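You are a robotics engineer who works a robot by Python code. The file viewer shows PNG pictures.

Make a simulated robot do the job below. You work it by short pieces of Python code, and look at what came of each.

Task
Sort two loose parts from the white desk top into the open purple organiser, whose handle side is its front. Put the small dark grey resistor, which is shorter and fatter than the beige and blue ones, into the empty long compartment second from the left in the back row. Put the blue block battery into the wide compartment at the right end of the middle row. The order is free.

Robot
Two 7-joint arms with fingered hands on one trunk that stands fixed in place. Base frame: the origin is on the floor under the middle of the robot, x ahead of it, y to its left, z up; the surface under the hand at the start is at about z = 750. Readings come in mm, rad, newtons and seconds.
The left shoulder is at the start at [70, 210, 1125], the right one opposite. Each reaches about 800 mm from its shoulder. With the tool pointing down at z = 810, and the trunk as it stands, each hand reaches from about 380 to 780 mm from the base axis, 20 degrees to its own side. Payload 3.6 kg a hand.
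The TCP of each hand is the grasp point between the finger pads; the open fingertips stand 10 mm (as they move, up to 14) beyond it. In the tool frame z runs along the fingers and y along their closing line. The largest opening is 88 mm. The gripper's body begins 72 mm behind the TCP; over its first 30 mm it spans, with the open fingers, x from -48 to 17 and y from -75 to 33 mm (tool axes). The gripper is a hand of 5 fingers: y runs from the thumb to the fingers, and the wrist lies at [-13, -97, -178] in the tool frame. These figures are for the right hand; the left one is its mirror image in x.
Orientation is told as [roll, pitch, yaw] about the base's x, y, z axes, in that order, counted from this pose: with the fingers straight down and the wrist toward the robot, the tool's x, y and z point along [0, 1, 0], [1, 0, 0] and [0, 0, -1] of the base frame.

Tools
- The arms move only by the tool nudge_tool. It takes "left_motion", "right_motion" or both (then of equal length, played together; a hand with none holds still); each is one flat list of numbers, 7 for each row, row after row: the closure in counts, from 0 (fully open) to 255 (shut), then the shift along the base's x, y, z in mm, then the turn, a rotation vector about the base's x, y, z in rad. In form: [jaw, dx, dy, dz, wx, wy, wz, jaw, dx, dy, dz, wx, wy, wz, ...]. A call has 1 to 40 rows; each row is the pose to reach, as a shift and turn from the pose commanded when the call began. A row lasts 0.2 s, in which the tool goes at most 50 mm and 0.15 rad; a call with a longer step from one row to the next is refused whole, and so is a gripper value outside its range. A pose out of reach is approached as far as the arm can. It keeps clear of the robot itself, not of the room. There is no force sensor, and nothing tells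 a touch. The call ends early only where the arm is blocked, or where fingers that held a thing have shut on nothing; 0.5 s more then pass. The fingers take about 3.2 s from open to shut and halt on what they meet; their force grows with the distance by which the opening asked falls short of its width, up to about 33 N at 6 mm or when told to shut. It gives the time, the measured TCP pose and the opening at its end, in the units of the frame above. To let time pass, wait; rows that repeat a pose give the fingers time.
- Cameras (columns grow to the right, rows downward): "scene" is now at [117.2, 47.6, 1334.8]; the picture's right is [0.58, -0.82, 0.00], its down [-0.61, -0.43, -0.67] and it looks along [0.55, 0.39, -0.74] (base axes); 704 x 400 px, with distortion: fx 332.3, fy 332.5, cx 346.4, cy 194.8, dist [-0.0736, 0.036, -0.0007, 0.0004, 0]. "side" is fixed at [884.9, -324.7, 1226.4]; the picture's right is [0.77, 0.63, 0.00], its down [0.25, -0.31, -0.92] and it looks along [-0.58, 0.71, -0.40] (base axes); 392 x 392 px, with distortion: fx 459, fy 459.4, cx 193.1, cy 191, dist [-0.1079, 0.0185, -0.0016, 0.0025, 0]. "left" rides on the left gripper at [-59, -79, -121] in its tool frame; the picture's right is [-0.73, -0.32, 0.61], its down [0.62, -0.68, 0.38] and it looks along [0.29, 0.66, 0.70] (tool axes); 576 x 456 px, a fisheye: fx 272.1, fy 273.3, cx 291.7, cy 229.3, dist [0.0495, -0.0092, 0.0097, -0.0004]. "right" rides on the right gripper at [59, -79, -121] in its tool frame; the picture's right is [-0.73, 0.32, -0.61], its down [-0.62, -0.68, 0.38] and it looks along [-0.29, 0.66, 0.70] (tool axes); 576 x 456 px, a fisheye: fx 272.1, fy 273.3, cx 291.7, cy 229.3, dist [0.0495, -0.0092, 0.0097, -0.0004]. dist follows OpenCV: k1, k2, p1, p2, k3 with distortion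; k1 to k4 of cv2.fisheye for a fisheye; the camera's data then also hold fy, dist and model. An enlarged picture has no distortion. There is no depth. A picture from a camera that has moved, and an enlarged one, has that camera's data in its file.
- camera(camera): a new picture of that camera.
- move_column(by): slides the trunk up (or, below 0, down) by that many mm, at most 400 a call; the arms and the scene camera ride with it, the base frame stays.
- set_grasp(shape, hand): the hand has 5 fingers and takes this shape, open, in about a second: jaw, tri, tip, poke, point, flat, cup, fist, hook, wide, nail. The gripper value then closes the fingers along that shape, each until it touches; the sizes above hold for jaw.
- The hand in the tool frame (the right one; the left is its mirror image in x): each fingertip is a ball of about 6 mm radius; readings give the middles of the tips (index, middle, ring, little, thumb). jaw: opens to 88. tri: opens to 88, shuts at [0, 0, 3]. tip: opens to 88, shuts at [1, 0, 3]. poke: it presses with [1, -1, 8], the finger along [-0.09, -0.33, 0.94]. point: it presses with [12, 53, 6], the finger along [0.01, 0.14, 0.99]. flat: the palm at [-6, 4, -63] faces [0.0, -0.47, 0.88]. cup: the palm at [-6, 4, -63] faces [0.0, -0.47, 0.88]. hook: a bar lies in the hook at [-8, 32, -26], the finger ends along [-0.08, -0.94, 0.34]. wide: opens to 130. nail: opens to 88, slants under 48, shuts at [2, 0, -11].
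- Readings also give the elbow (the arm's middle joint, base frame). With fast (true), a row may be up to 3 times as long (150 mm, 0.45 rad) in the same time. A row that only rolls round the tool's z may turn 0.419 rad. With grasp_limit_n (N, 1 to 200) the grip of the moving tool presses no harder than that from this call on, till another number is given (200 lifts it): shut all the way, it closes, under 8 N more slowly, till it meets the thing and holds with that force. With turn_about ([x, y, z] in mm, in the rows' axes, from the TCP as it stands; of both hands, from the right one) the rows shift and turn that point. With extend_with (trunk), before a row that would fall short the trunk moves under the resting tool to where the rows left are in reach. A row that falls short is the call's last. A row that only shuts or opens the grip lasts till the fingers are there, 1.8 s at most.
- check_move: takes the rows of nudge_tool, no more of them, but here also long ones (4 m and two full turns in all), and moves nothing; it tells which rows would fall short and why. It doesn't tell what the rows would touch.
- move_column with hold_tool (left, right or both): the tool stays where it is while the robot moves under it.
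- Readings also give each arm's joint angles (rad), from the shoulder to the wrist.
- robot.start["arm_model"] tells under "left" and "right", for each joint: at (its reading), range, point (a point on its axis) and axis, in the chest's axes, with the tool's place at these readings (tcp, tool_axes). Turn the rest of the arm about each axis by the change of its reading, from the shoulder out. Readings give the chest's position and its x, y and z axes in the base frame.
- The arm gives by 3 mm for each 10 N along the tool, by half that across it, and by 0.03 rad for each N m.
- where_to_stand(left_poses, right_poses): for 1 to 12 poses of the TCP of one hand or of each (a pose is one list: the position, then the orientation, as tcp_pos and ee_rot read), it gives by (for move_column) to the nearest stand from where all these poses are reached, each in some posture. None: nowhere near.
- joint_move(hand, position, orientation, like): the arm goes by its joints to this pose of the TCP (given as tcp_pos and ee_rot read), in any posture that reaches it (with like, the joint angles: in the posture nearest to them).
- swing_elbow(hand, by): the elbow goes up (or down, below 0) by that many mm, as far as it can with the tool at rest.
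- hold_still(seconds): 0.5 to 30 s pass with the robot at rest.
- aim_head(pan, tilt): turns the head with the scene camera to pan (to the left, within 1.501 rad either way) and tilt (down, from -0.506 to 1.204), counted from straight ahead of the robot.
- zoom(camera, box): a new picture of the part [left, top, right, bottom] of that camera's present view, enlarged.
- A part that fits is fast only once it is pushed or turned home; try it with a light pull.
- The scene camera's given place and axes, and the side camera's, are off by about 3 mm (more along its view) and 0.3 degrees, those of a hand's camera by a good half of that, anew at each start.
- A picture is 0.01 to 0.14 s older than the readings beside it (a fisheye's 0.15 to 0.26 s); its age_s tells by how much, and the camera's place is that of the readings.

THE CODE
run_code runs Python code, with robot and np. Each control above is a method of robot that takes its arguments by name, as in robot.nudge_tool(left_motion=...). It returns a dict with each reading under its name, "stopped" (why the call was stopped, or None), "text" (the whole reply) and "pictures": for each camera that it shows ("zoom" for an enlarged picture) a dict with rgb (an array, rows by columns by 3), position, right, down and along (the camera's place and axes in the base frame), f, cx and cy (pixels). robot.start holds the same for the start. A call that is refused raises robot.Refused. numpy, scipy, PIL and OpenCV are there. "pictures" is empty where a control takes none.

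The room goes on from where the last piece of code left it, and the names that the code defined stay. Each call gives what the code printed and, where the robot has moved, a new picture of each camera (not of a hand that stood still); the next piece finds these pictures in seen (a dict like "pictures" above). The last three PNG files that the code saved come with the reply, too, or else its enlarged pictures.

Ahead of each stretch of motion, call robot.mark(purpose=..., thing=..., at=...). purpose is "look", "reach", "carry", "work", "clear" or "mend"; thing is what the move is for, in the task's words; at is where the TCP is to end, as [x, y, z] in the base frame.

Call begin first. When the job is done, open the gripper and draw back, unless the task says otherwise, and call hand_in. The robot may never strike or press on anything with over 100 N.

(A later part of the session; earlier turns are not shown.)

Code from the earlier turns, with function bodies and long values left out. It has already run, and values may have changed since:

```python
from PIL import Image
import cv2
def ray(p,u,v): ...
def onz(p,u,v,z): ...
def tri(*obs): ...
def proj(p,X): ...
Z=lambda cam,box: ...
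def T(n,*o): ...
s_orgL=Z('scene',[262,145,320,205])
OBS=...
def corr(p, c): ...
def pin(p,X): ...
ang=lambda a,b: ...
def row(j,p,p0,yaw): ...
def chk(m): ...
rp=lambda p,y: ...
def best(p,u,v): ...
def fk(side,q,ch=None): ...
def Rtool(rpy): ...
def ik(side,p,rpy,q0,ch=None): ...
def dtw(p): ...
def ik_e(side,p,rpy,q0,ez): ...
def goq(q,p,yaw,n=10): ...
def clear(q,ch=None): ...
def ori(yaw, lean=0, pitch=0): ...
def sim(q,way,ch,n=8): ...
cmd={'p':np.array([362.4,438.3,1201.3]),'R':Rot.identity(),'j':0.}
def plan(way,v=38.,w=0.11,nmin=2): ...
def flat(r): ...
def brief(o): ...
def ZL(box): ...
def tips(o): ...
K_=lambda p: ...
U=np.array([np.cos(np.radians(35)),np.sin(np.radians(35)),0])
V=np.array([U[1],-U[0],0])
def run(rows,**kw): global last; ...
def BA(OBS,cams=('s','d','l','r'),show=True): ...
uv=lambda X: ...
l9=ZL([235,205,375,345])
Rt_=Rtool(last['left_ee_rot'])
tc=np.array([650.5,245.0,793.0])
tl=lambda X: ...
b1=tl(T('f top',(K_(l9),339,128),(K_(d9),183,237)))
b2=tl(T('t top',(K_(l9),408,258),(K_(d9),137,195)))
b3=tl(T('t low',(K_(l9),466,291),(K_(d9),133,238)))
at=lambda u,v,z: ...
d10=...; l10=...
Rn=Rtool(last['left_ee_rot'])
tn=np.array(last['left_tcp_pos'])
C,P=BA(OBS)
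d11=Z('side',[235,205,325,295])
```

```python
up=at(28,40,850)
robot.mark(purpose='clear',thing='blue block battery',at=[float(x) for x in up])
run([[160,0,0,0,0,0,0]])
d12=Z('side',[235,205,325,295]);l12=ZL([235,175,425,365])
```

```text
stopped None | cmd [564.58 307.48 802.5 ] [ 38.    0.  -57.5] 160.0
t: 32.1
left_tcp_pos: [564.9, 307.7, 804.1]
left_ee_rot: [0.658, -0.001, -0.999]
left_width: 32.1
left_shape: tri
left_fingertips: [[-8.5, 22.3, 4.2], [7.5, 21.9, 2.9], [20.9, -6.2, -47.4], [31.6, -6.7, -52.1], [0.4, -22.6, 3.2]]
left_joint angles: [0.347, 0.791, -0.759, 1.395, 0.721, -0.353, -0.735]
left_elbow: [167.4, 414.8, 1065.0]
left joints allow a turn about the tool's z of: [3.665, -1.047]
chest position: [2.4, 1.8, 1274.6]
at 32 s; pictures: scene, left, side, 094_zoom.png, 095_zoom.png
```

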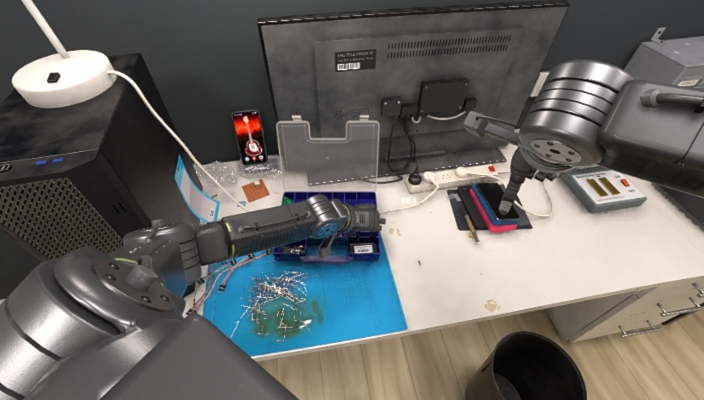

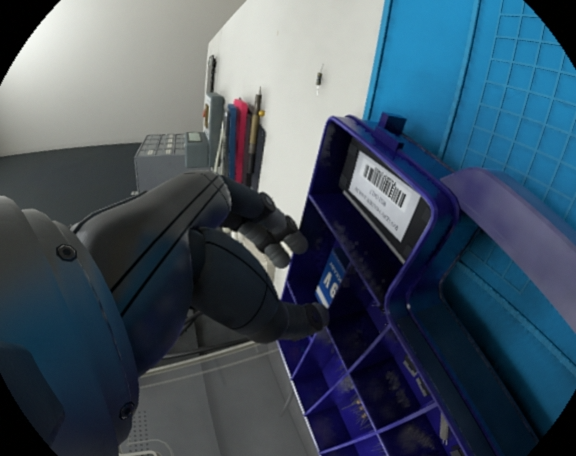

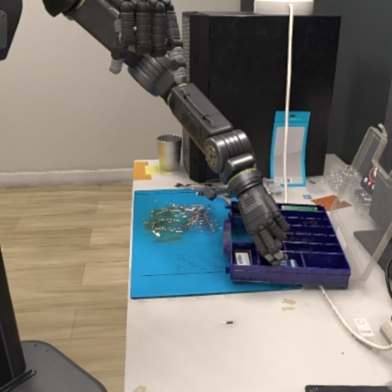

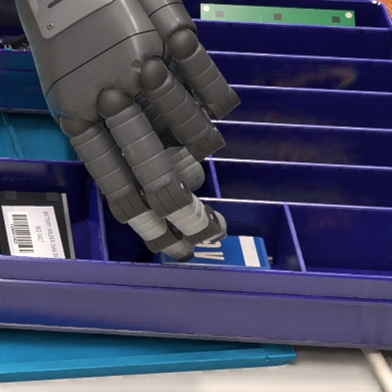

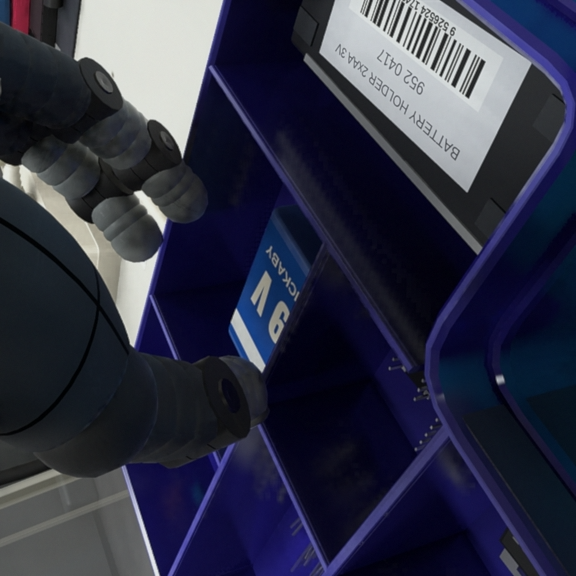

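```python
rs=P['res'].copy()
robot.mark(purpose='reach',thing='small dark grey resistor',at=[float(rs[0]),float(rs[1]),750])
way=[(cmd['p']+[0,0,24],ori(-57,37),160),([568,245,845],ori(-52,22),160),([571.5,170,825],ori(-47,5),160),([rs[0],rs[1],795],ori(-46),160)]
rows=plan(way,v=30,w=0.11)
t=robot.check_move(left_motion=flat(np.r_[rows,[rows[-1]+[0,0,0,-52,0,0,0]]]))['text'];print(len(rows),t)
if t.startswith('every'):
    o=run(rows)
    if not o['stopped']:
        o=robot.set_grasp(shape='nail',hand='left');cmd['j']=0.;brief(o);last=o
    l13=ZL([255,205,395,345]);d13=Z('side',[185,250,275,340]);d13['cam']='d';print(tips(last))
```

```text
10 every row is in reach
left fingertips at the last pose, as now bent (base frame): [[583.0, 128.0, 739.0], [593.0, 139.0, 740.0], [584.0, 169.0, 791.0], [591.0, 176.0, 795.0], [557.0, 166.0, 740.0]]
stopped None | cmd [572.35 150.16 795.  ] [  0.   0. -46.] 160.0
t: 35.6
left_tcp_pos: [573.8, 149.5, 794.8]
left_ee_rot: [-0.003, 0.0, -0.804]
left_width: 32.1
left_shape: tri
left_fingertips: [[-7.6, 23.1, 3.7], [7.5, 21.9, 2.9], [20.9, -5.6, -47.6], [31.6, -6.7, -52.1], [0.4, -22.6, 3.2]]
left_joint angles: [0.579, 0.433, -0.75, 1.134, 1.023, -0.815, -0.559]
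left_elbow: [245.8, 320.9, 1046.9]
left joints allow a turn about the tool's z of: [0.698, -1.92]
chest position: [3.8, 0.5, 1273.4]
stopped None | cmd [572.35 150.16 795.  ] [  0.   0. -46.] 0.0
t: 36.5
left_tcp_pos: [573.4, 149.6, 795.1]
left_ee_rot: [-0.001, 0.0, -0.804]
left_width: 83.7
left_shape: nail
left_fingertips: [[-1.2, 45.1, 3.5], [6.4, -3.4, -36.7], [20.9, -5.6, -47.6], [31.6, -6.7, -52.1], [0.4, -50.0, 1.6]]
left_joint angles: [0.579, 0.433, -0.75, 1.138, 1.023, -0.815, -0.557]
left_elbow: [245.8, 320.9, 1046.9]
chest position: [3.7, 0.5, 1273.4]
[[603.83 116.29 791.6 ]
 [575.68 156.51 831.79]
 [584.6  168.17 842.68]
 [591.55 176.39 847.17]
 [539.   185.88 793.5 ]]
at 36 s; pictures: scene, left, side, 100_zoom.png, 101_zoom.png
```

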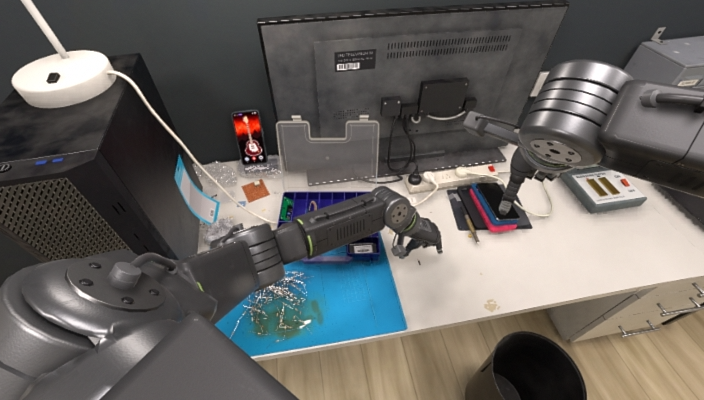

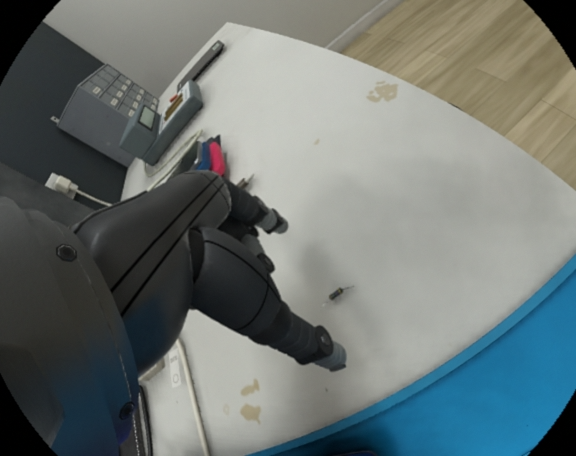

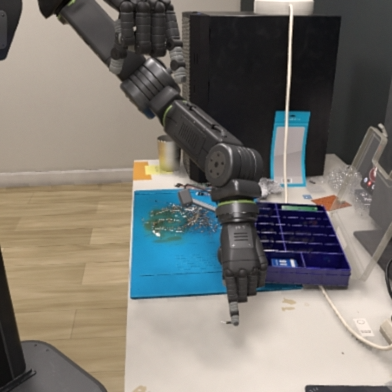

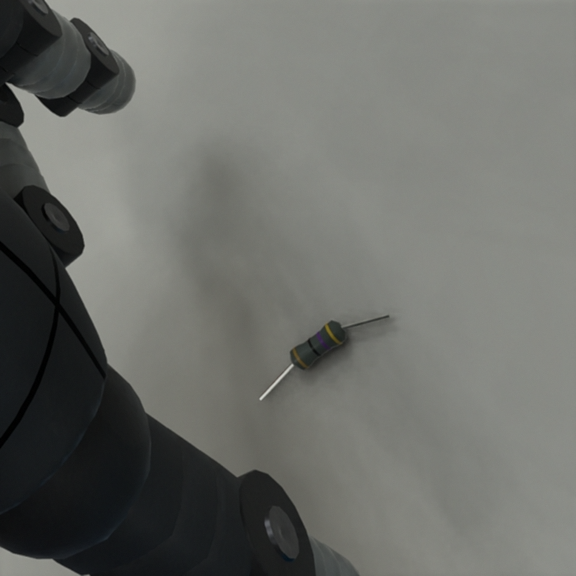

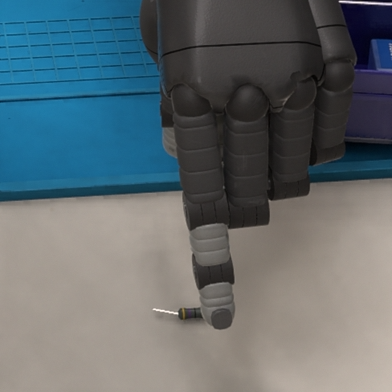

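```python
OBS['res'].append((l13,319,345));OBS['leadfar'].append((l13,260.5,400));OBS['leadnear'].append((l13,389,317))
C,P=BA(OBS,show=False);rs=P['res'].copy();print(rs,P['C'],P['12f'],C['l'])
xt=np.array([np.cos(np.radians(44)),np.sin(np.radians(44)),0])
tgt=np.r_[(rs+1.5*xt)[:2]+[-0.8,0.4],765]
d=tgt-cmd['p'];n=12
rows=[[213,*(d*s),0,0,0] for s in (1-np.cos(np.linspace(0,np.pi,n+1)[1:]))/2]
run(rows,grasp_limit_n=200)
l14=ZL([250,215,360,325]);d14=Z('side',[195,275,265,345]);d14['cam']='d';r14=Z('right',[90,235,155,300]);r14['cam']='r';print(tips(last))
```

```text
[572.76 149.82 752.12] [524.82 305.49 792.91] [466.69 475.62 792.11] [-0.9  0.8 -0.6 -0.  -0.   0. ]
stopped None | cmd [573.04 151.26 765.  ] [  0.   0. -46.] 213.0
t: 40.9
left_tcp_pos: [575.1, 151.3, 766.4]
left_ee_rot: [-0.001, 0.0, -0.804]
left_width: 15.3
left_shape: nail
left_fingertips: [[-2.3, 12.7, -10.3], [6.6, -3.0, -40.6], [20.9, -5.6, -47.6], [31.6, -6.7, -52.1], [-2.1, -13.1, -11.7]]
left_joint angles: [0.581, 0.38, -0.749, 0.998, 1.07, -0.75, -0.672]
left_elbow: [245.9, 304.9, 1044.7]
left joints allow a turn about the tool's z of: [0.524, -2.094]
chest position: [3.7, 0.5, 1273.4]
[[582.26 140.57 776.7 ]
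 [577.8  158.07 806.99]
 [586.3  169.87 813.98]
 [593.25 178.09 818.47]
 [564.51 159.28 778.1 ]]
at 41 s; pictures: scene, left, side, 104_zoom.png, 105_zoom.png, 106_zoom.png
```

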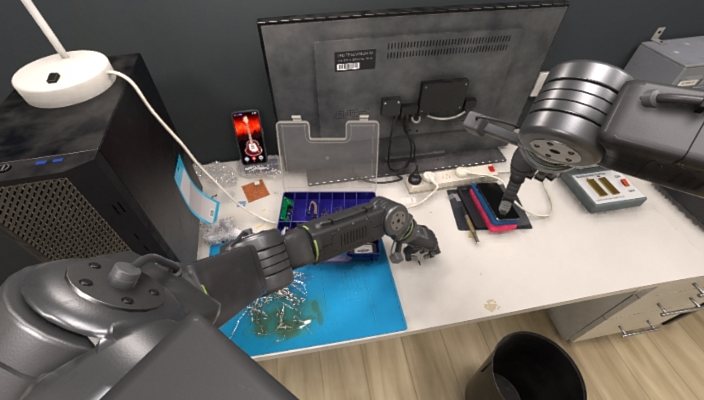

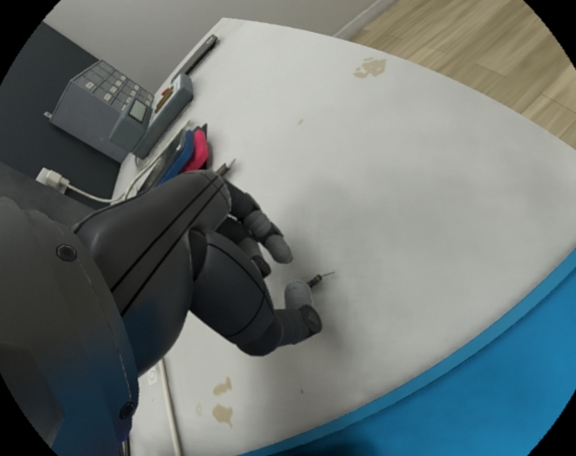

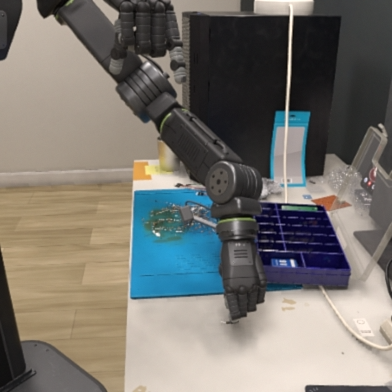

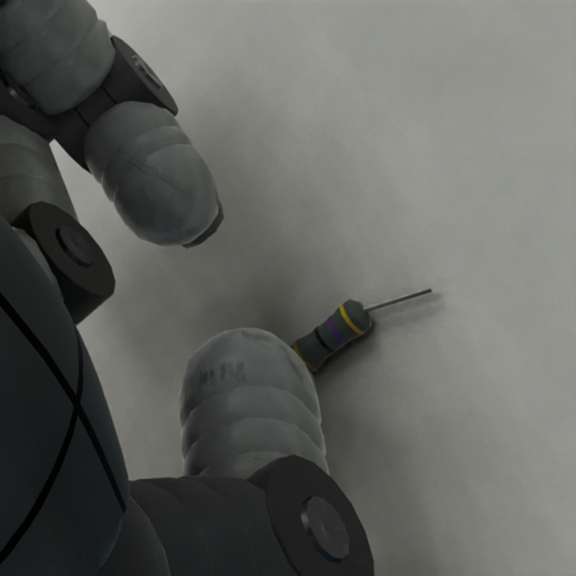

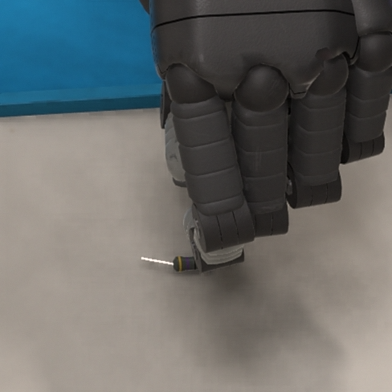

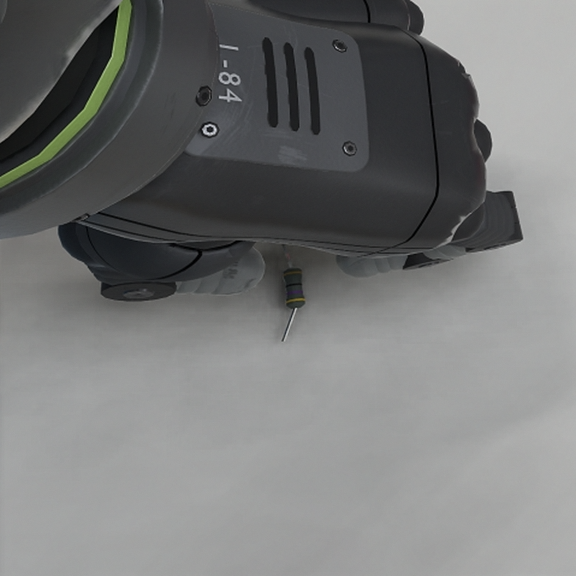

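```python
OBS['res'].append((l14,330,335));OBS['leadnear'].append((l14,431.5,290.5));OBS['bodynear'].append((l14,364,310))
C,P=BA(OBS,show=False);rs=P['res'].copy();print(rs,P['leadnear'],C['l'])
tp=tips(last)
for p in (l14,r14,d14): print(pin(K_(p),tp[0]),pin(K_(p),tp[4]),pin(K_(p),rs),pin(K_(p),P['leadnear']))
Rn=Rtool(last['left_ee_rot']);print(l13['position'],l14['position'],Rn.T@(l14['position']-np.array(last['left_tcp_pos'])))
i_=T('index',(K_(l14),171,196),(K_(r14),355,258));t_=T('thumb',(K_(l14),247,386),(K_(r14),245,268))
print('mid',(i_+t_)/2,Rn.T@(rs-(i_+t_)/2))
print('from readings',Rn.T@(rs-(tp[0]+tp[4])/2))
x_=T('res',(K_(l14),330,335),(K_(r14),294,288));print(Rn.T@(x_-(i_+t_)/2))
```

```text
[572.97 149.57 752.2 ] [560.73 142.2  752.09] [-0.74  0.73 -0.82 -0.   -0.    0.  ]
[169.9  193.87] [237.24 381.37] [334.16 337.92] [436.31 291.99]
[353.63 256.82] [230.87 267.15] [283.39 289.64] [272.4  342.64]
[204.16 224.02] [190.65 160.78] [192.35 263.86] [142.08 259.31]
[476.7 165.8 915.1] [477.  167.4 886.5] [ -59.59  -79.66 -120.04]
index [582.51 140.43 776.01] [0.24, 0.24]
thumb [567.94 158.35 771.66] [0.7, 0.7]
mid [575.23 149.39 773.84] [-1.49 -1.69 21.64]
from readings [-0.53 -0.03 25.2 ]
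res [575.6  148.62 749.23] [0.33, 0.33]
[-0.24  0.82 24.61]
at 41 s; pictures: none, as the robot has not moved
```

```python
dx=-0.4*xt
run([[213,*(dx*min(1,z/12)+[0,0,-z]),0,0,0] for z in (3,9,14,17.5,19.5,20.5)])
l15=ZL([250,215,340,305]);d15=Z('side',[195,275,265,345]);d15['cam']='d';r15=Z('right',[90,235,155,300]);r15['cam']='r';print(tips(last),l15['position'])
```

```text
stopped None | cmd [572.75 150.98 744.5 ] [  0.   0. -46.] 213.0
t: 42.4
left_tcp_pos: [573.8, 150.7, 745.6]
left_ee_rot: [-0.003, 0.0, -0.804]
left_width: 15.4
left_shape: nail
left_fingertips: [[-2.3, 12.7, -10.3], [6.6, -3.0, -40.6], [20.9, -5.6, -47.6], [31.6, -6.7, -52.1], [-2.1, -13.1, -11.7]]
left_joint angles: [0.588, 0.335, -0.742, 0.885, 1.114, -0.707, -0.768]
left_elbow: [251.8, 293.8, 1039.3]
left joints allow a turn about the tool's z of: [0.349, -2.094]
chest position: [3.7, 0.4, 1273.5]
[[580.98 139.98 755.91]
 [576.56 157.52 786.18]
 [585.07 169.33 793.14]
 [592.02 177.56 797.6 ]
 [563.22 158.7  757.31]] [477.2 166.8 864.8]
at 42 s; pictures: scene, left, side, 109_zoom.png, 110_zoom.png, 111_zoom.png
```

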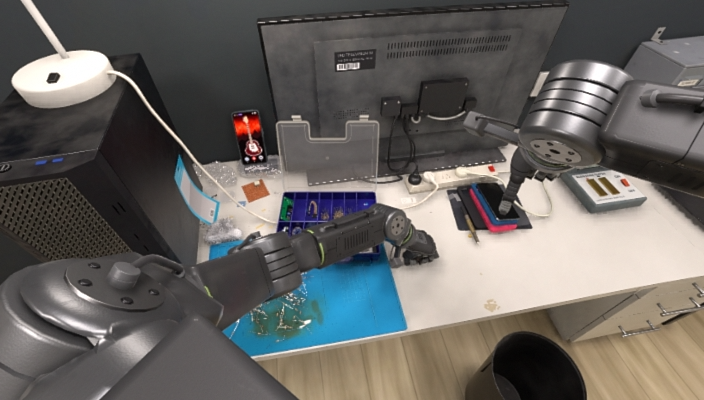

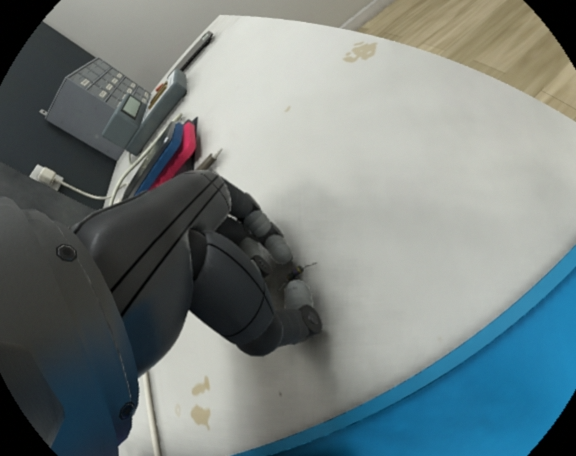

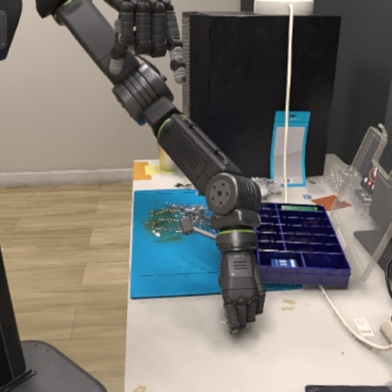

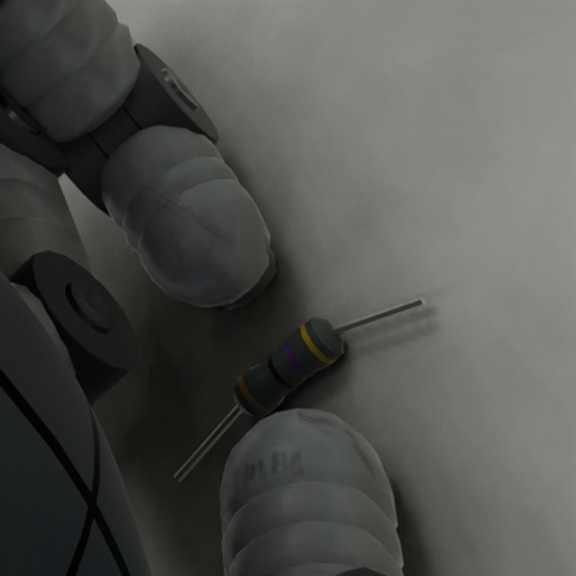

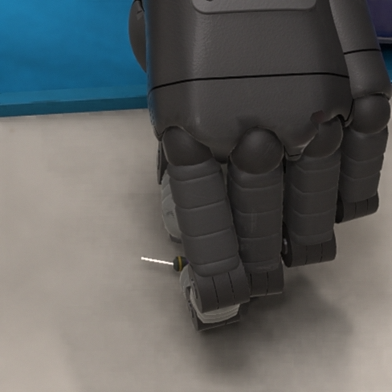

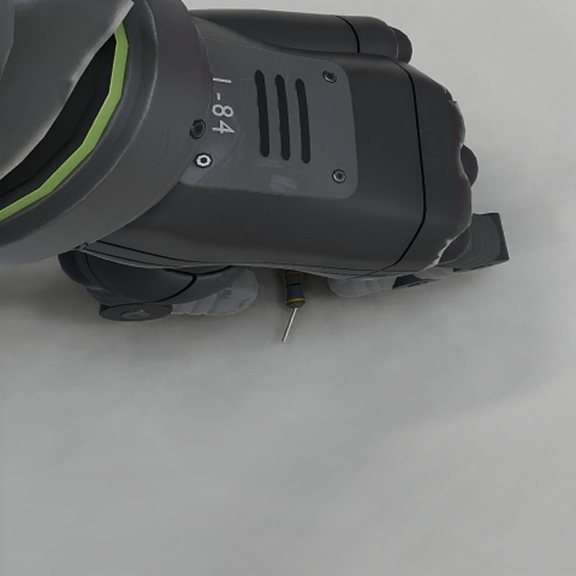

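```python
l15b=ZL([250,215,360,325])
g1=cv2.cvtColor(l14['rgb'],cv2.COLOR_RGB2GRAY).astype(np.float32);g2=cv2.cvtColor(l15b['rgb'],cv2.COLOR_RGB2GRAY).astype(np.float32)
hp=lambda g: cv2.GaussianBlur(g,(0,0),1.2)-cv2.GaussianBlur(g,(0,0),5)
def shift(g1,g2,box):
    x0,y0,x1,y1=box;m=cv2.matchTemplate(hp(g2)[y0-15:y1+15,x0-15:x1+15],hp(g1)[y0:y1,x0:x1],cv2.TM_CCOEFF_NORMED);_,s,_,l=cv2.minMaxLoc(m);return l[0]-15,l[1]-15,round(s,2)
print(shift(g1,g2,(60,40,200,200)),shift(g1,g2,(190,400,360,555)))
Rn=Rtool([-0.002,0,-0.804]);q=K_(l15b)
o_,di=ray(q,171,196);o_,dr=ray(K_(l15),289,367)
di=Rn.T@di;dr=Rn.T@dr
cam0=np.array([-59,-79,-121.]);it=np.array([-2.3,12.7,-10.3])
print('index ray at its distance',cam0+di*np.linalg.norm(it-cam0))
for z in (-8,-7,-6,-5,-4,-3): print(cam0+dr*(z-cam0[2])/dr[2])
print(T('res',(K_(l13),319,345),(K_(l14),330,335),(K_(l15),289,367)))
a1=onz(K_(l15),176,477,752.2);a2=onz(K_(l15),424,301,752.2);print(a1,a2,np.linalg.norm(a1-a2),np.linalg.norm(P['leadfar']-P['leadnear']))
im=np.clip((l15['rgb'][150:520,100:470].astype(float)/255)**0.55*290,0,255).astype(np.uint8);Image.fromarray(im).resize((900,900),Image.BICUBIC).save('n.png')
```

```text
(0, 0, 0.83) (0, 0, 0.8)
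index ray at its distance [ -2.39  14.16 -11.48]
[-3.25  0.54 -8.  ]
[-2.75  1.25 -7.  ]
[-2.26  1.95 -6.  ]
[-1.77  2.65 -5.  ]
[-1.27  3.36 -4.  ]
[-0.78  4.06 -3.  ]
res [577.17 148.53 745.97] [0.45, 0.8, 0.6]
[577.17 148.53 745.97]
[580.33 160.53 752.2 ] [559.19 142.01 752.2 ] 28.110763511731875 28.532092960155776
at 42 s; pictures: n.png
```

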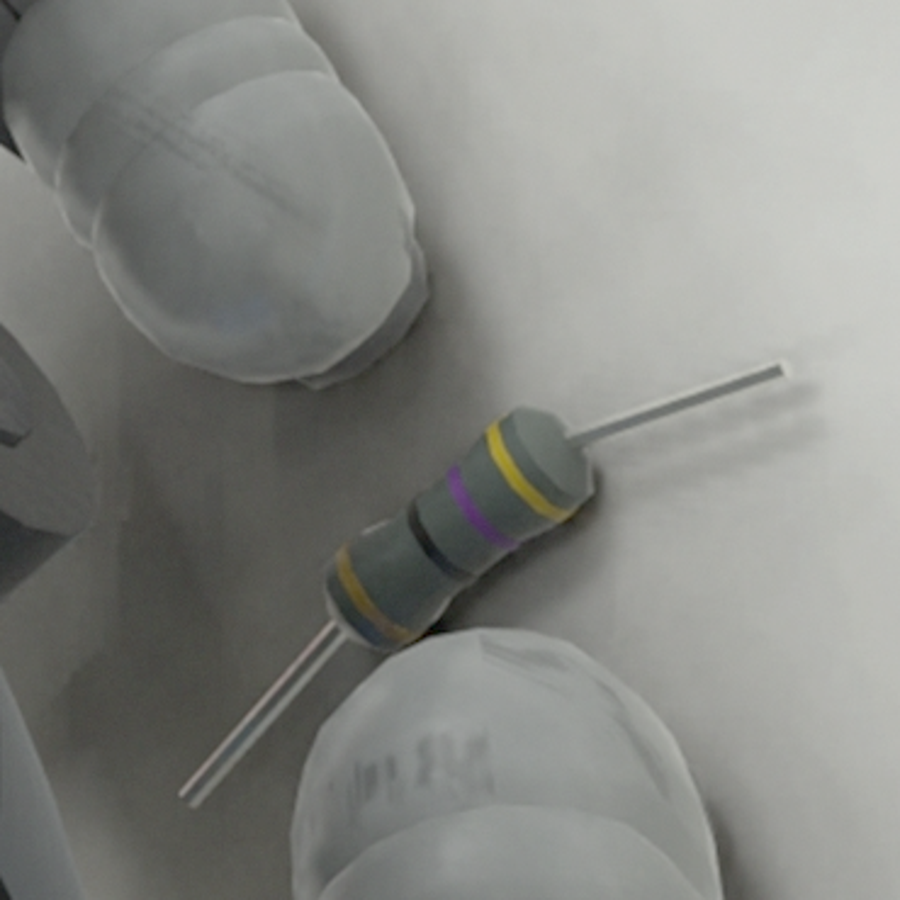

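```python
run([[213,0,0,-1.4,0,0,0],[255,0,0,-1.4,0,0,0]],grasp_limit_n=5)
l16=ZL([250,215,340,305]);r16=Z('right',[90,235,155,300]);r16['cam']='r';print(tips(last))
```

```text
stopped None | cmd [572.75 150.98 743.1 ] [  0.   0. -46.] 255.0
t: 44.3
left_tcp_pos: [573.0, 149.4, 744.4]
left_ee_rot: [-0.003, -0.002, -0.804]
left_width: 2.2
left_shape: nail
left_fingertips: [[-4.4, 5.3, -11.2], [7.0, -2.8, -45.2], [20.5, -5.9, -50.8], [29.9, -6.6, -55.8], [-1.6, -6.3, -11.8]]
left_joint angles: [0.59, 0.332, -0.742, 0.878, 1.115, -0.703, -0.773]
left_elbow: [251.4, 291.3, 1043.8]
left joints allow a turn about the tool's z of: [0.349, -1.92]
chest position: [3.5, 0.3, 1273.5]
[[573.52 142.57 755.62]
 [576.13 156.43 789.57]
 [583.71 168.05 795.13]
 [590.   175.09 800.1 ]
 [567.49 152.87 756.19]]
at 44 s; pictures: scene, left, side, 115_zoom.png, 116_zoom.png
```

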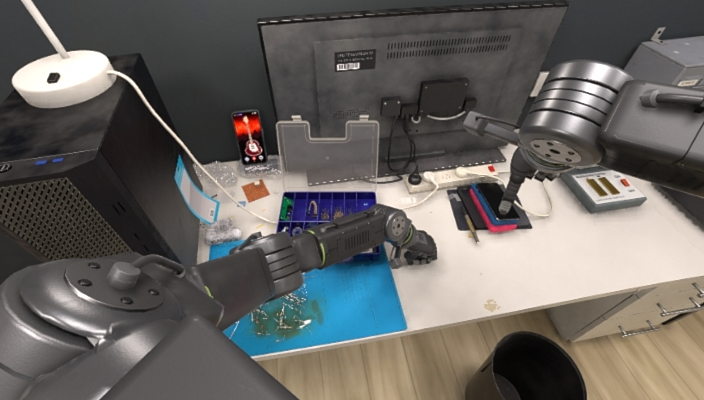

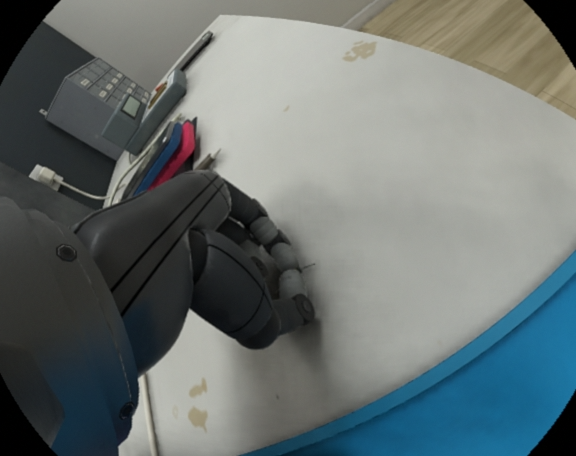

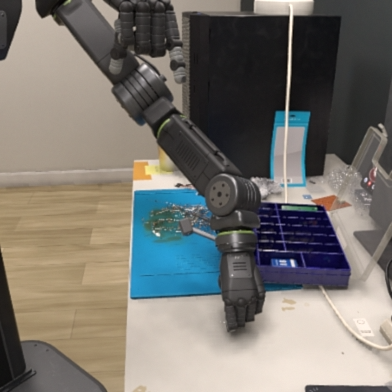

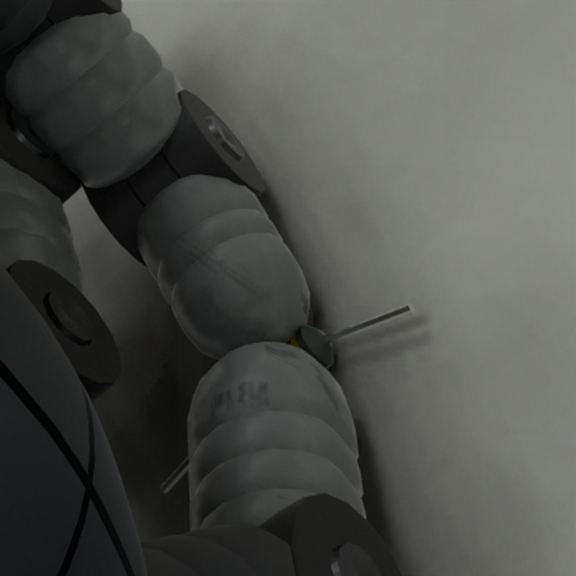

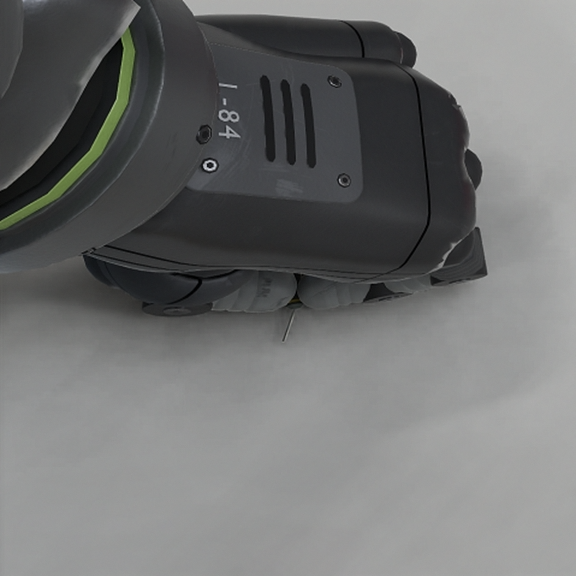

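```python
cc=(P['12b']+P['23b']+P['12f']+P['23f'])/4;print(cc)
robot.mark(purpose='carry',thing='small dark grey resistor',at=[float(cc[0]),float(cc[1]),770])
run([[255,0,0,z,0,0,0] for z in (4,12,20,28)],grasp_limit_n=5)
l17=ZL([250,215,340,305]);d17=Z('side',[195,265,275,345]);d17['cam']='d';s17=Z('scene',[380,225,460,285]);s17['cam']='s';print(tips(last))
```

```text
[519.42 491.08 791.5 ]
stopped None | cmd [572.75 150.98 771.1 ] [  0.   0. -46.] 255.0
t: 45.7
left_tcp_pos: [574.8, 149.2, 770.2]
left_ee_rot: [0.0, 0.001, -0.802]
left_width: 1.7
left_shape: nail
left_fingertips: [[-4.4, 5.3, -11.2], [6.6, -2.0, -46.8], [20.7, -4.3, -53.7], [30.6, -5.5, -57.8], [-1.6, -6.3, -11.8]]
left_joint angles: [0.579, 0.387, -0.745, 1.023, 1.056, -0.764, -0.651]
left_elbow: [245.9, 309.9, 1042.7]
left joints allow a turn about the tool's z of: [0.524, -2.269]
chest position: [3.7, 0.5, 1273.4]
[[575.33 142.32 781.39]
 [578.19 155.19 817.  ]
 [586.73 166.64 823.9 ]
 [593.01 174.39 828.01]
 [569.28 152.61 782.01]]
at 46 s; pictures: scene, left, side, 119_zoom.png, 120_zoom.png, 121_zoom.png
```

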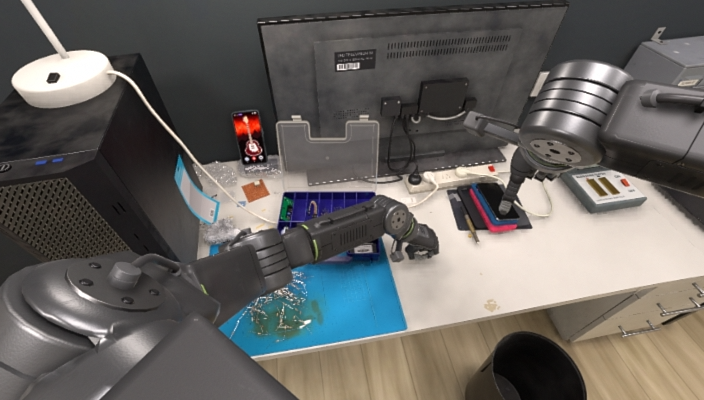

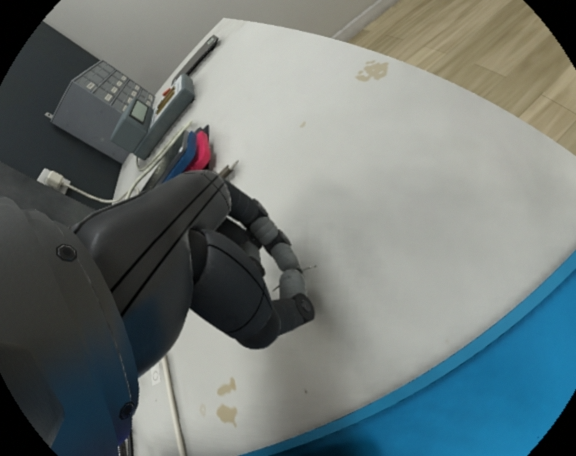

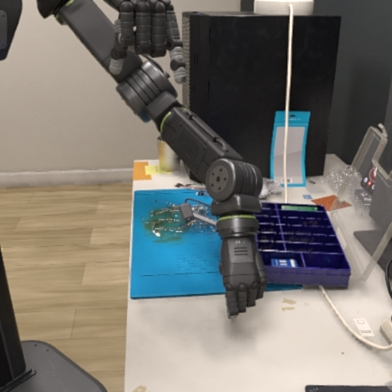

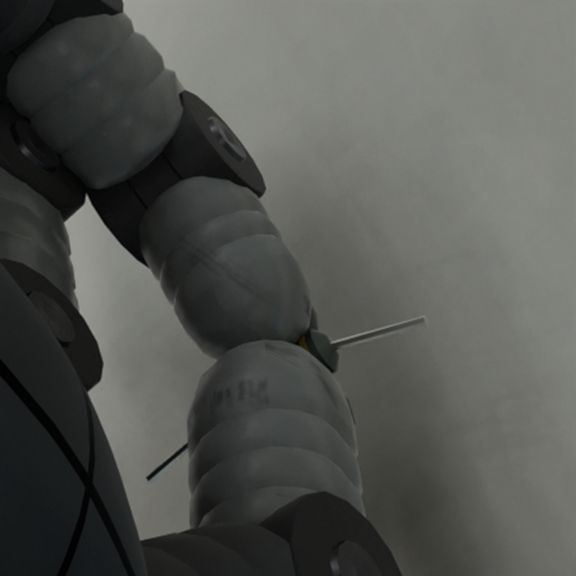

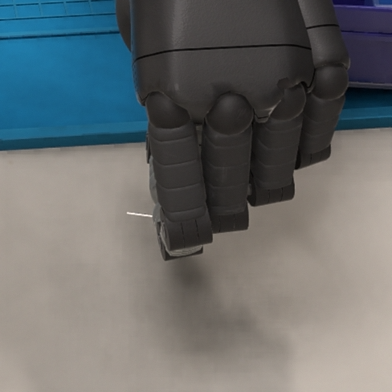

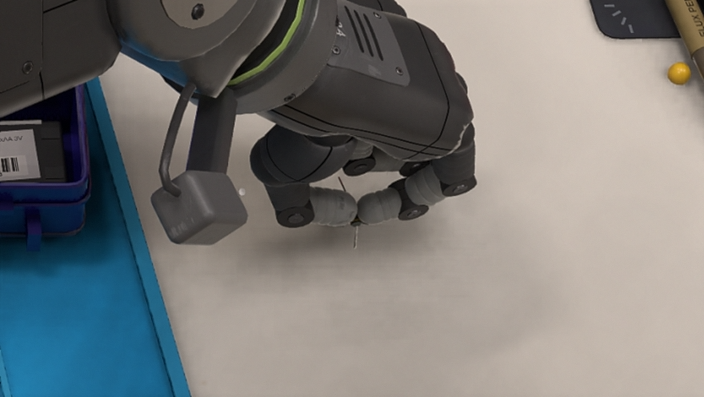

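```python
l18=ZL([205,175,345,360])
Rn=Rtool([-0.001,0,-0.803]);tn=np.array([573.8,150.0,771.3]);tl=lambda X:Rn.T@(X-tn)
def TT(n,*o):
    X,e=tri(*[(K_(p),u,v) for p,u,v in o]);print(n,tl(X),e);return tl(X)
ln=TT('lead near',(l17,426,319),(s17,356,248),(d17,127,213));lf=TT('lead far',(l17,148,478),(s17,339,177))
TT('idx DIP',(l17,225,137),(s17,413,213));TT('mid DIP',(l17,40,312),(s17,360,166));TT('thumb IP',(l17,355,573),(s17,291,217));TT('idx PIP',(d17,166,233),(s17,458,188))
print({n:uv(P[n]) for n in ('12b','23b','12f','23f')})
ch=np.array(last['chest position']);uc,vc,_=uv(cc)
for yaw,lean in ((35,0),(35,12),(35,20)):
    print(yaw,lean)
    sim(np.array(last['left_joint angles']),[('a',[570,185,818],ori(-38,2)),('b',[545,330,830],ori(0,lean/2)),('c',at(uc-3,vc+15,820),ori(yaw-2,lean)),('d',at(uc-3,vc,797),ori(yaw,lean)),('e',at(uc-3,vc,768),ori(yaw,lean))],ch)
```

```text
lead near [-14.68  -4.01  -5.31] [0.43, 0.48, 0.19]
lead far [ 11.03  -4.34 -13.25] [0.01, 0.01]
idx DIP [ -9.47  17.31 -15.67] [0.15, 0.15]
mid DIP [  0.49  -3.29 -36.51] [0.23, 0.23]
thumb IP [-13.39 -32.75 -32.13] [0.16, 0.16]
idx PIP [ -8.24  32.87 -26.6 ] [0.11, 0.11]
{'12b': array([ 154.32, -173.3 ,  790.31]), '23b': array([ 154.1 , -138.15,  790.87]), '12f': array([  49.94, -172.69,  791.93]), '23f': array([  49.49, -137.55,  792.89])}
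35 0
a         [ 0.52  0.53 -0.69  1.31  0.88 -0.84 -0.33] [ 226.56  347.85 1046.39] min clear 199 end 199 err 0.0
b         [ 0.27  0.68 -0.39  1.49  0.54 -0.9   0.31] [ 162.36  393.91 1044.44] min clear 140 end 140 err 0.0
c         [ 0.22  0.7  -0.17  1.3   0.33 -0.94  0.68] [ 150.84  402.79 1047.52] min clear 123 end 123 err 0.0
d         [ 0.21  0.68 -0.17  1.22  0.31 -0.87  0.69] [ 149.57  398.58 1043.54] min clear 123 end 125 err 0.0
e         [ 0.24  0.64 -0.19  1.1   0.28 -0.78  0.68] [ 158.42  387.51 1037.93] min clear 126 end 135 err 0.0
35 12
a         [ 0.52  0.53 -0.69  1.31  0.88 -0.84 -0.33] [ 226.56  347.85 1046.39] min clear 199 end 199 err 0.0
b         [ 0.27  0.66 -0.41  1.51  0.39 -0.95  0.35] [ 164.22  387.32 1040.01] min clear 148 end 148 err 0.0
c         [ 0.29  0.66 -0.25  1.29  0.13 -1.08  0.7 ] [ 169.36  390.56 1044.65] min clear 138 end 138 err 0.0
d         [ 0.28  0.64 -0.25  1.2   0.1  -1.01  0.73] [ 168.3   386.89 1041.33] min clear 139 end 141 err 0.0
e         [ 0.31  0.6  -0.27  1.08  0.06 -0.92  0.74] [ 176.55  375.63 1036.62] min clear 143 end 152 err 0.0
35 20
a         [ 0.52  0.53 -0.69  1.31  0.88 -0.84 -0.33] [ 226.56  347.85 1046.39] min clear 199 end 199 err 0.0
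b         [ 0.28  0.64 -0.43  1.53  0.3  -0.99  0.37] [ 165.83  382.64 1037.14] min clear 154 end 154 err 0.0
c         [ 0.34  0.62 -0.32  1.25  0.   -1.16  0.69] [ 182.98  380.69 1043.27] min clear 149 end 150 err 0.0
d         [ 0.34  0.61 -0.31  1.16 -0.02 -1.1   0.73] [ 182.53  377.16 1040.46] min clear 150 end 152 err 0.0
e         [ 0.36  0.57 -0.34  1.03 -0.06 -1.    0.76] [ 191.1   365.56 1036.66] min clear 153 end 163 err 0.0
at 46 s; pictures: 123_zoom.png
```

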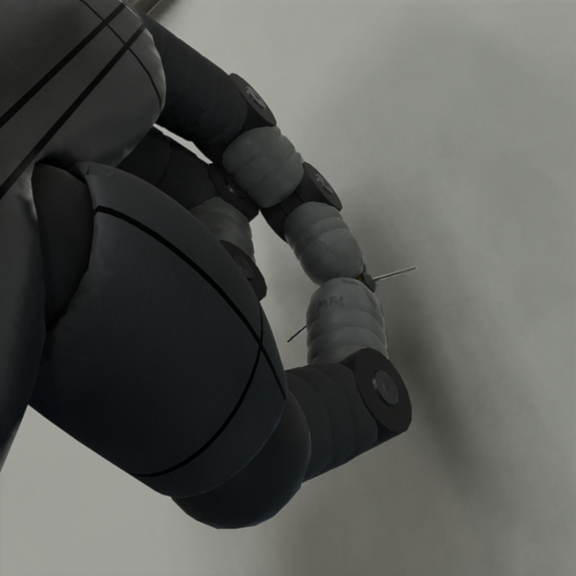

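```python
ut,vt=uc-1.5,vc-4.5
robot.mark(purpose='carry',thing='small dark grey resistor',at=[float(x) for x in at(ut,vt,768)])
way=[([571,162,800],ori(-43,1),255),([563,215,822],ori(-29,3),255),([543,340,826],ori(3,7),255),(at(ut,vt+18,819),ori(33,12),255),(at(ut,vt,798),ori(35.3,12),255)]
rows=plan(way,v=26,w=0.1)
t=robot.check_move(left_motion=flat(np.r_[rows,[rows[-1]+[0,0,0,-32,0,0,0]]]))['text'];print(len(rows),t)
if t.startswith('every'):
    run(rows,grasp_limit_n=5)
    l19=ZL([225,185,405,385]);d19=Z('side',[250,165,330,245]);d19['cam']='d';s19=Z('scene',[265,175,345,235]);s19['cam']='s';print([uv(x) for x in tips(last)])
```

```text
18 every row is in reach
left fingertips at the last pose, as now bent (base frame): [[524.0, 491.0, 776.0], [517.0, 490.0, 814.0], [508.0, 499.0, 823.0], [501.0, 505.0, 829.0], [513.0, 486.0, 777.0]]
stopped None | cmd [515.61 493.9  798.  ] [12.  -0.  35.3] 255.0
t: 49.7
left_tcp_pos: [516.7, 493.8, 798.0]
left_ee_rot: [0.206, 0.003, 0.615]
left_width: 1.3
left_shape: nail
left_fingertips: [[-4.1, 4.8, -11.6], [6.6, -2.0, -46.8], [20.7, -4.3, -53.7], [30.3, -4.7, -57.9], [-1.6, -6.3, -11.8]]
left_joint angles: [0.276, 0.642, -0.239, 1.211, 0.105, -1.016, 0.723]
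left_elbow: [166.8, 391.8, 1045.5]
left joints allow a turn about the tool's z of: [1.396, -1.222]
chest position: [3.5, 1.5, 1276.3]
[array([ 106.16, -152.85,  808.5 ]), array([  99.45, -156.09,  845.17]), array([  97.13, -168.47,  854.81]), array([  96.71, -177.01,  860.89]), array([  95.05, -155.21,  809.24])]
at 50 s; pictures: scene, left, side, 126_zoom.png, 127_zoom.png, 128_zoom.png
```

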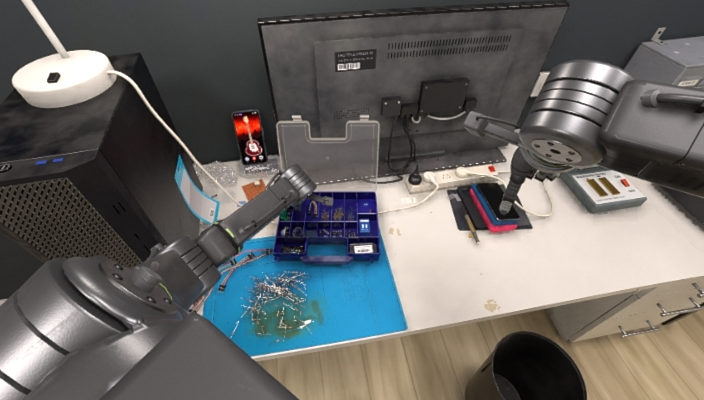

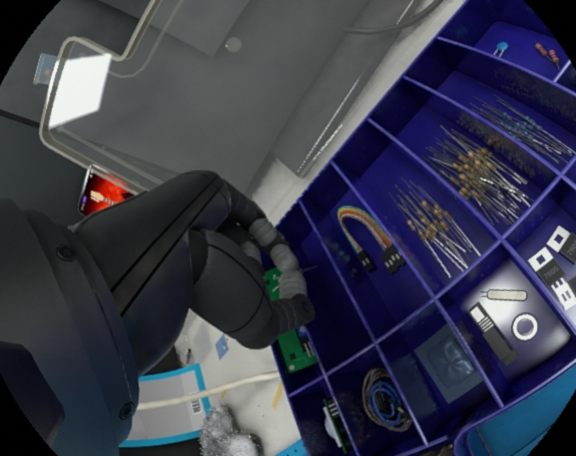

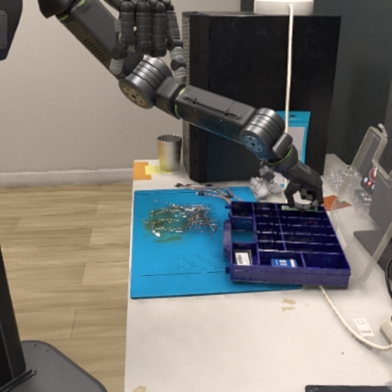

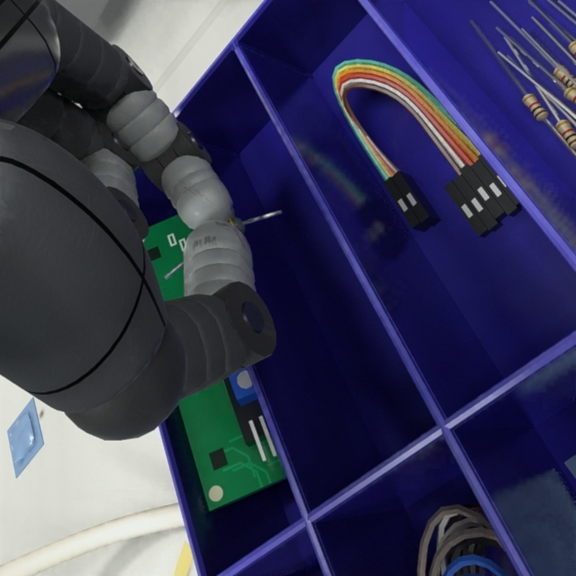

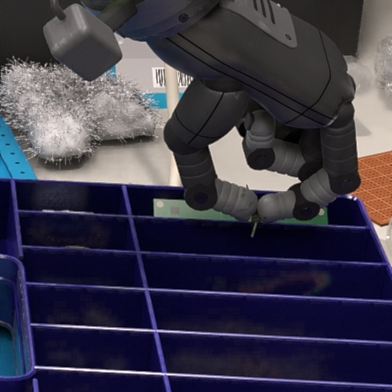

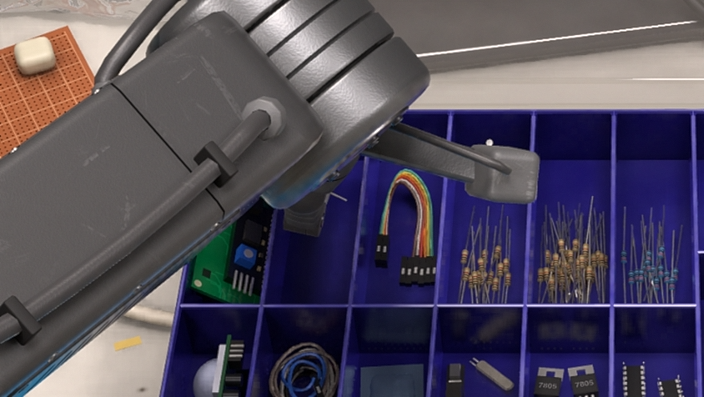

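```python
OBS['23b']+=[(l19,235,43),(s19,363,118)][:1];OBS['23f']+=[(l19,445,427),(s19,350,306),(d19,138,252)];OBS['12f']+=[(l19,307,520),(s19,263,306),(d19,131,218)]
OBS['ln']=[(l19,282,212.5),(d19,252,237),(s19,347,201)]
C,P=BA(OBS,show=False)
print({n:uv(P[n]) for n in ('12b','23b','12f','23f','ln')})
print([pin(K_(p),P['ln'])-[u_,v_] for p,u_,v_ in OBS['ln']])
Rn=Rtool(last['left_ee_rot']);print('far lead',uv(P['ln']+Rn@(lf-ln)))
print('idx PIP',uv(T('',(K_(l19),139,77),(K_(d19),348,183))),'thumb IP',uv(T('',(K_(l19),252,316),(K_(d19),200,198))),'idx DIP',uv(T('',(K_(l19),201,148),(K_(d19),308,209))),'mid DIP',uv(T('',(K_(l19),133,210),(K_(d19),261,157))))
print('floor',uv(T('',(K_(l19),272,120),(K_(s_orgL),424,103))))
```

```text
{'12b': array([ 153.63, -173.41,  790.72]), '23b': array([ 153.73, -138.24,  790.78]), '12f': array([  49.2 , -172.63,  792.55]), '23f': array([  49.1 , -137.54,  792.99]), 'ln': array([  97.54, -142.94,  799.52])}
[array([-0.18, -3.19]), array([ 0.23, -0.68]), array([-0.61,  0.13])]
far lead [  97.15 -166.47  812.56]
 [551.07 503.54 822.7 ] [1.28, 1.28]
 [500.48 470.19 813.91] [0.15, 0.15]
 [537.08 497.06 808.45] [1.53, 1.53]
 [518.13 486.83 831.54] [0.98, 0.98]
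idx PIP [ 135.67 -147.7   822.7 ] thumb IP [  75.1  -149.4   813.91] idx DIP [ 120.5  -150.42  808.45] mid DIP [  99.1  -152.91  831.54]
 [544.96 487.13 792.2 ] [1.46, 1.46]
floor [ 121.26 -137.77  792.2 ]
at 50 s; pictures: none, as the robot has not moved
```

```python
sh=-4.5*U-0.7*V
run(plan([(cmd['p']+sh+[0,0,-8],cmd['R'],255),(cmd['p']+sh+[0,0,-33.5],cmd['R'],255)],v=8),grasp_limit_n=5)
l20=ZL([225,185,405,385]);d20=Z('side',[250,165,330,245]);d20['cam']='d';s20=Z('scene',[265,175,345,235]);s20['cam']='s';print([uv(x) for x in tips(last)])
```

```text
stopped None | cmd [511.52 491.9  764.5 ] [12.  -0.  35.3] 255.0
t: 51.6
left_tcp_pos: [512.5, 491.2, 765.4]
left_ee_rot: [0.206, 0.003, 0.615]
left_width: 1.3
left_shape: nail
left_fingertips: [[-4.1, 4.8, -11.6], [6.6, -2.0, -46.8], [20.7, -4.3, -53.7], [30.3, -4.7, -57.9], [-1.6, -6.3, -11.8]]
left_joint angles: [0.29, 0.597, -0.257, 1.093, 0.058, -0.916, 0.744]
left_elbow: [173.5, 378.7, 1036.0]
left joints allow a turn about the tool's z of: [1.222, -1.047]
chest position: [3.5, 1.4, 1276.3]
[array([ 101.86, -153.35,  775.9 ]), array([  95.15, -156.6 ,  812.57]), array([  92.83, -168.98,  822.21]), array([  92.42, -177.52,  828.29]), array([  90.75, -155.71,  776.64])]
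at 52 s; pictures: scene, left, side, 131_zoom.png, 132_zoom.png, 133_zoom.png
```

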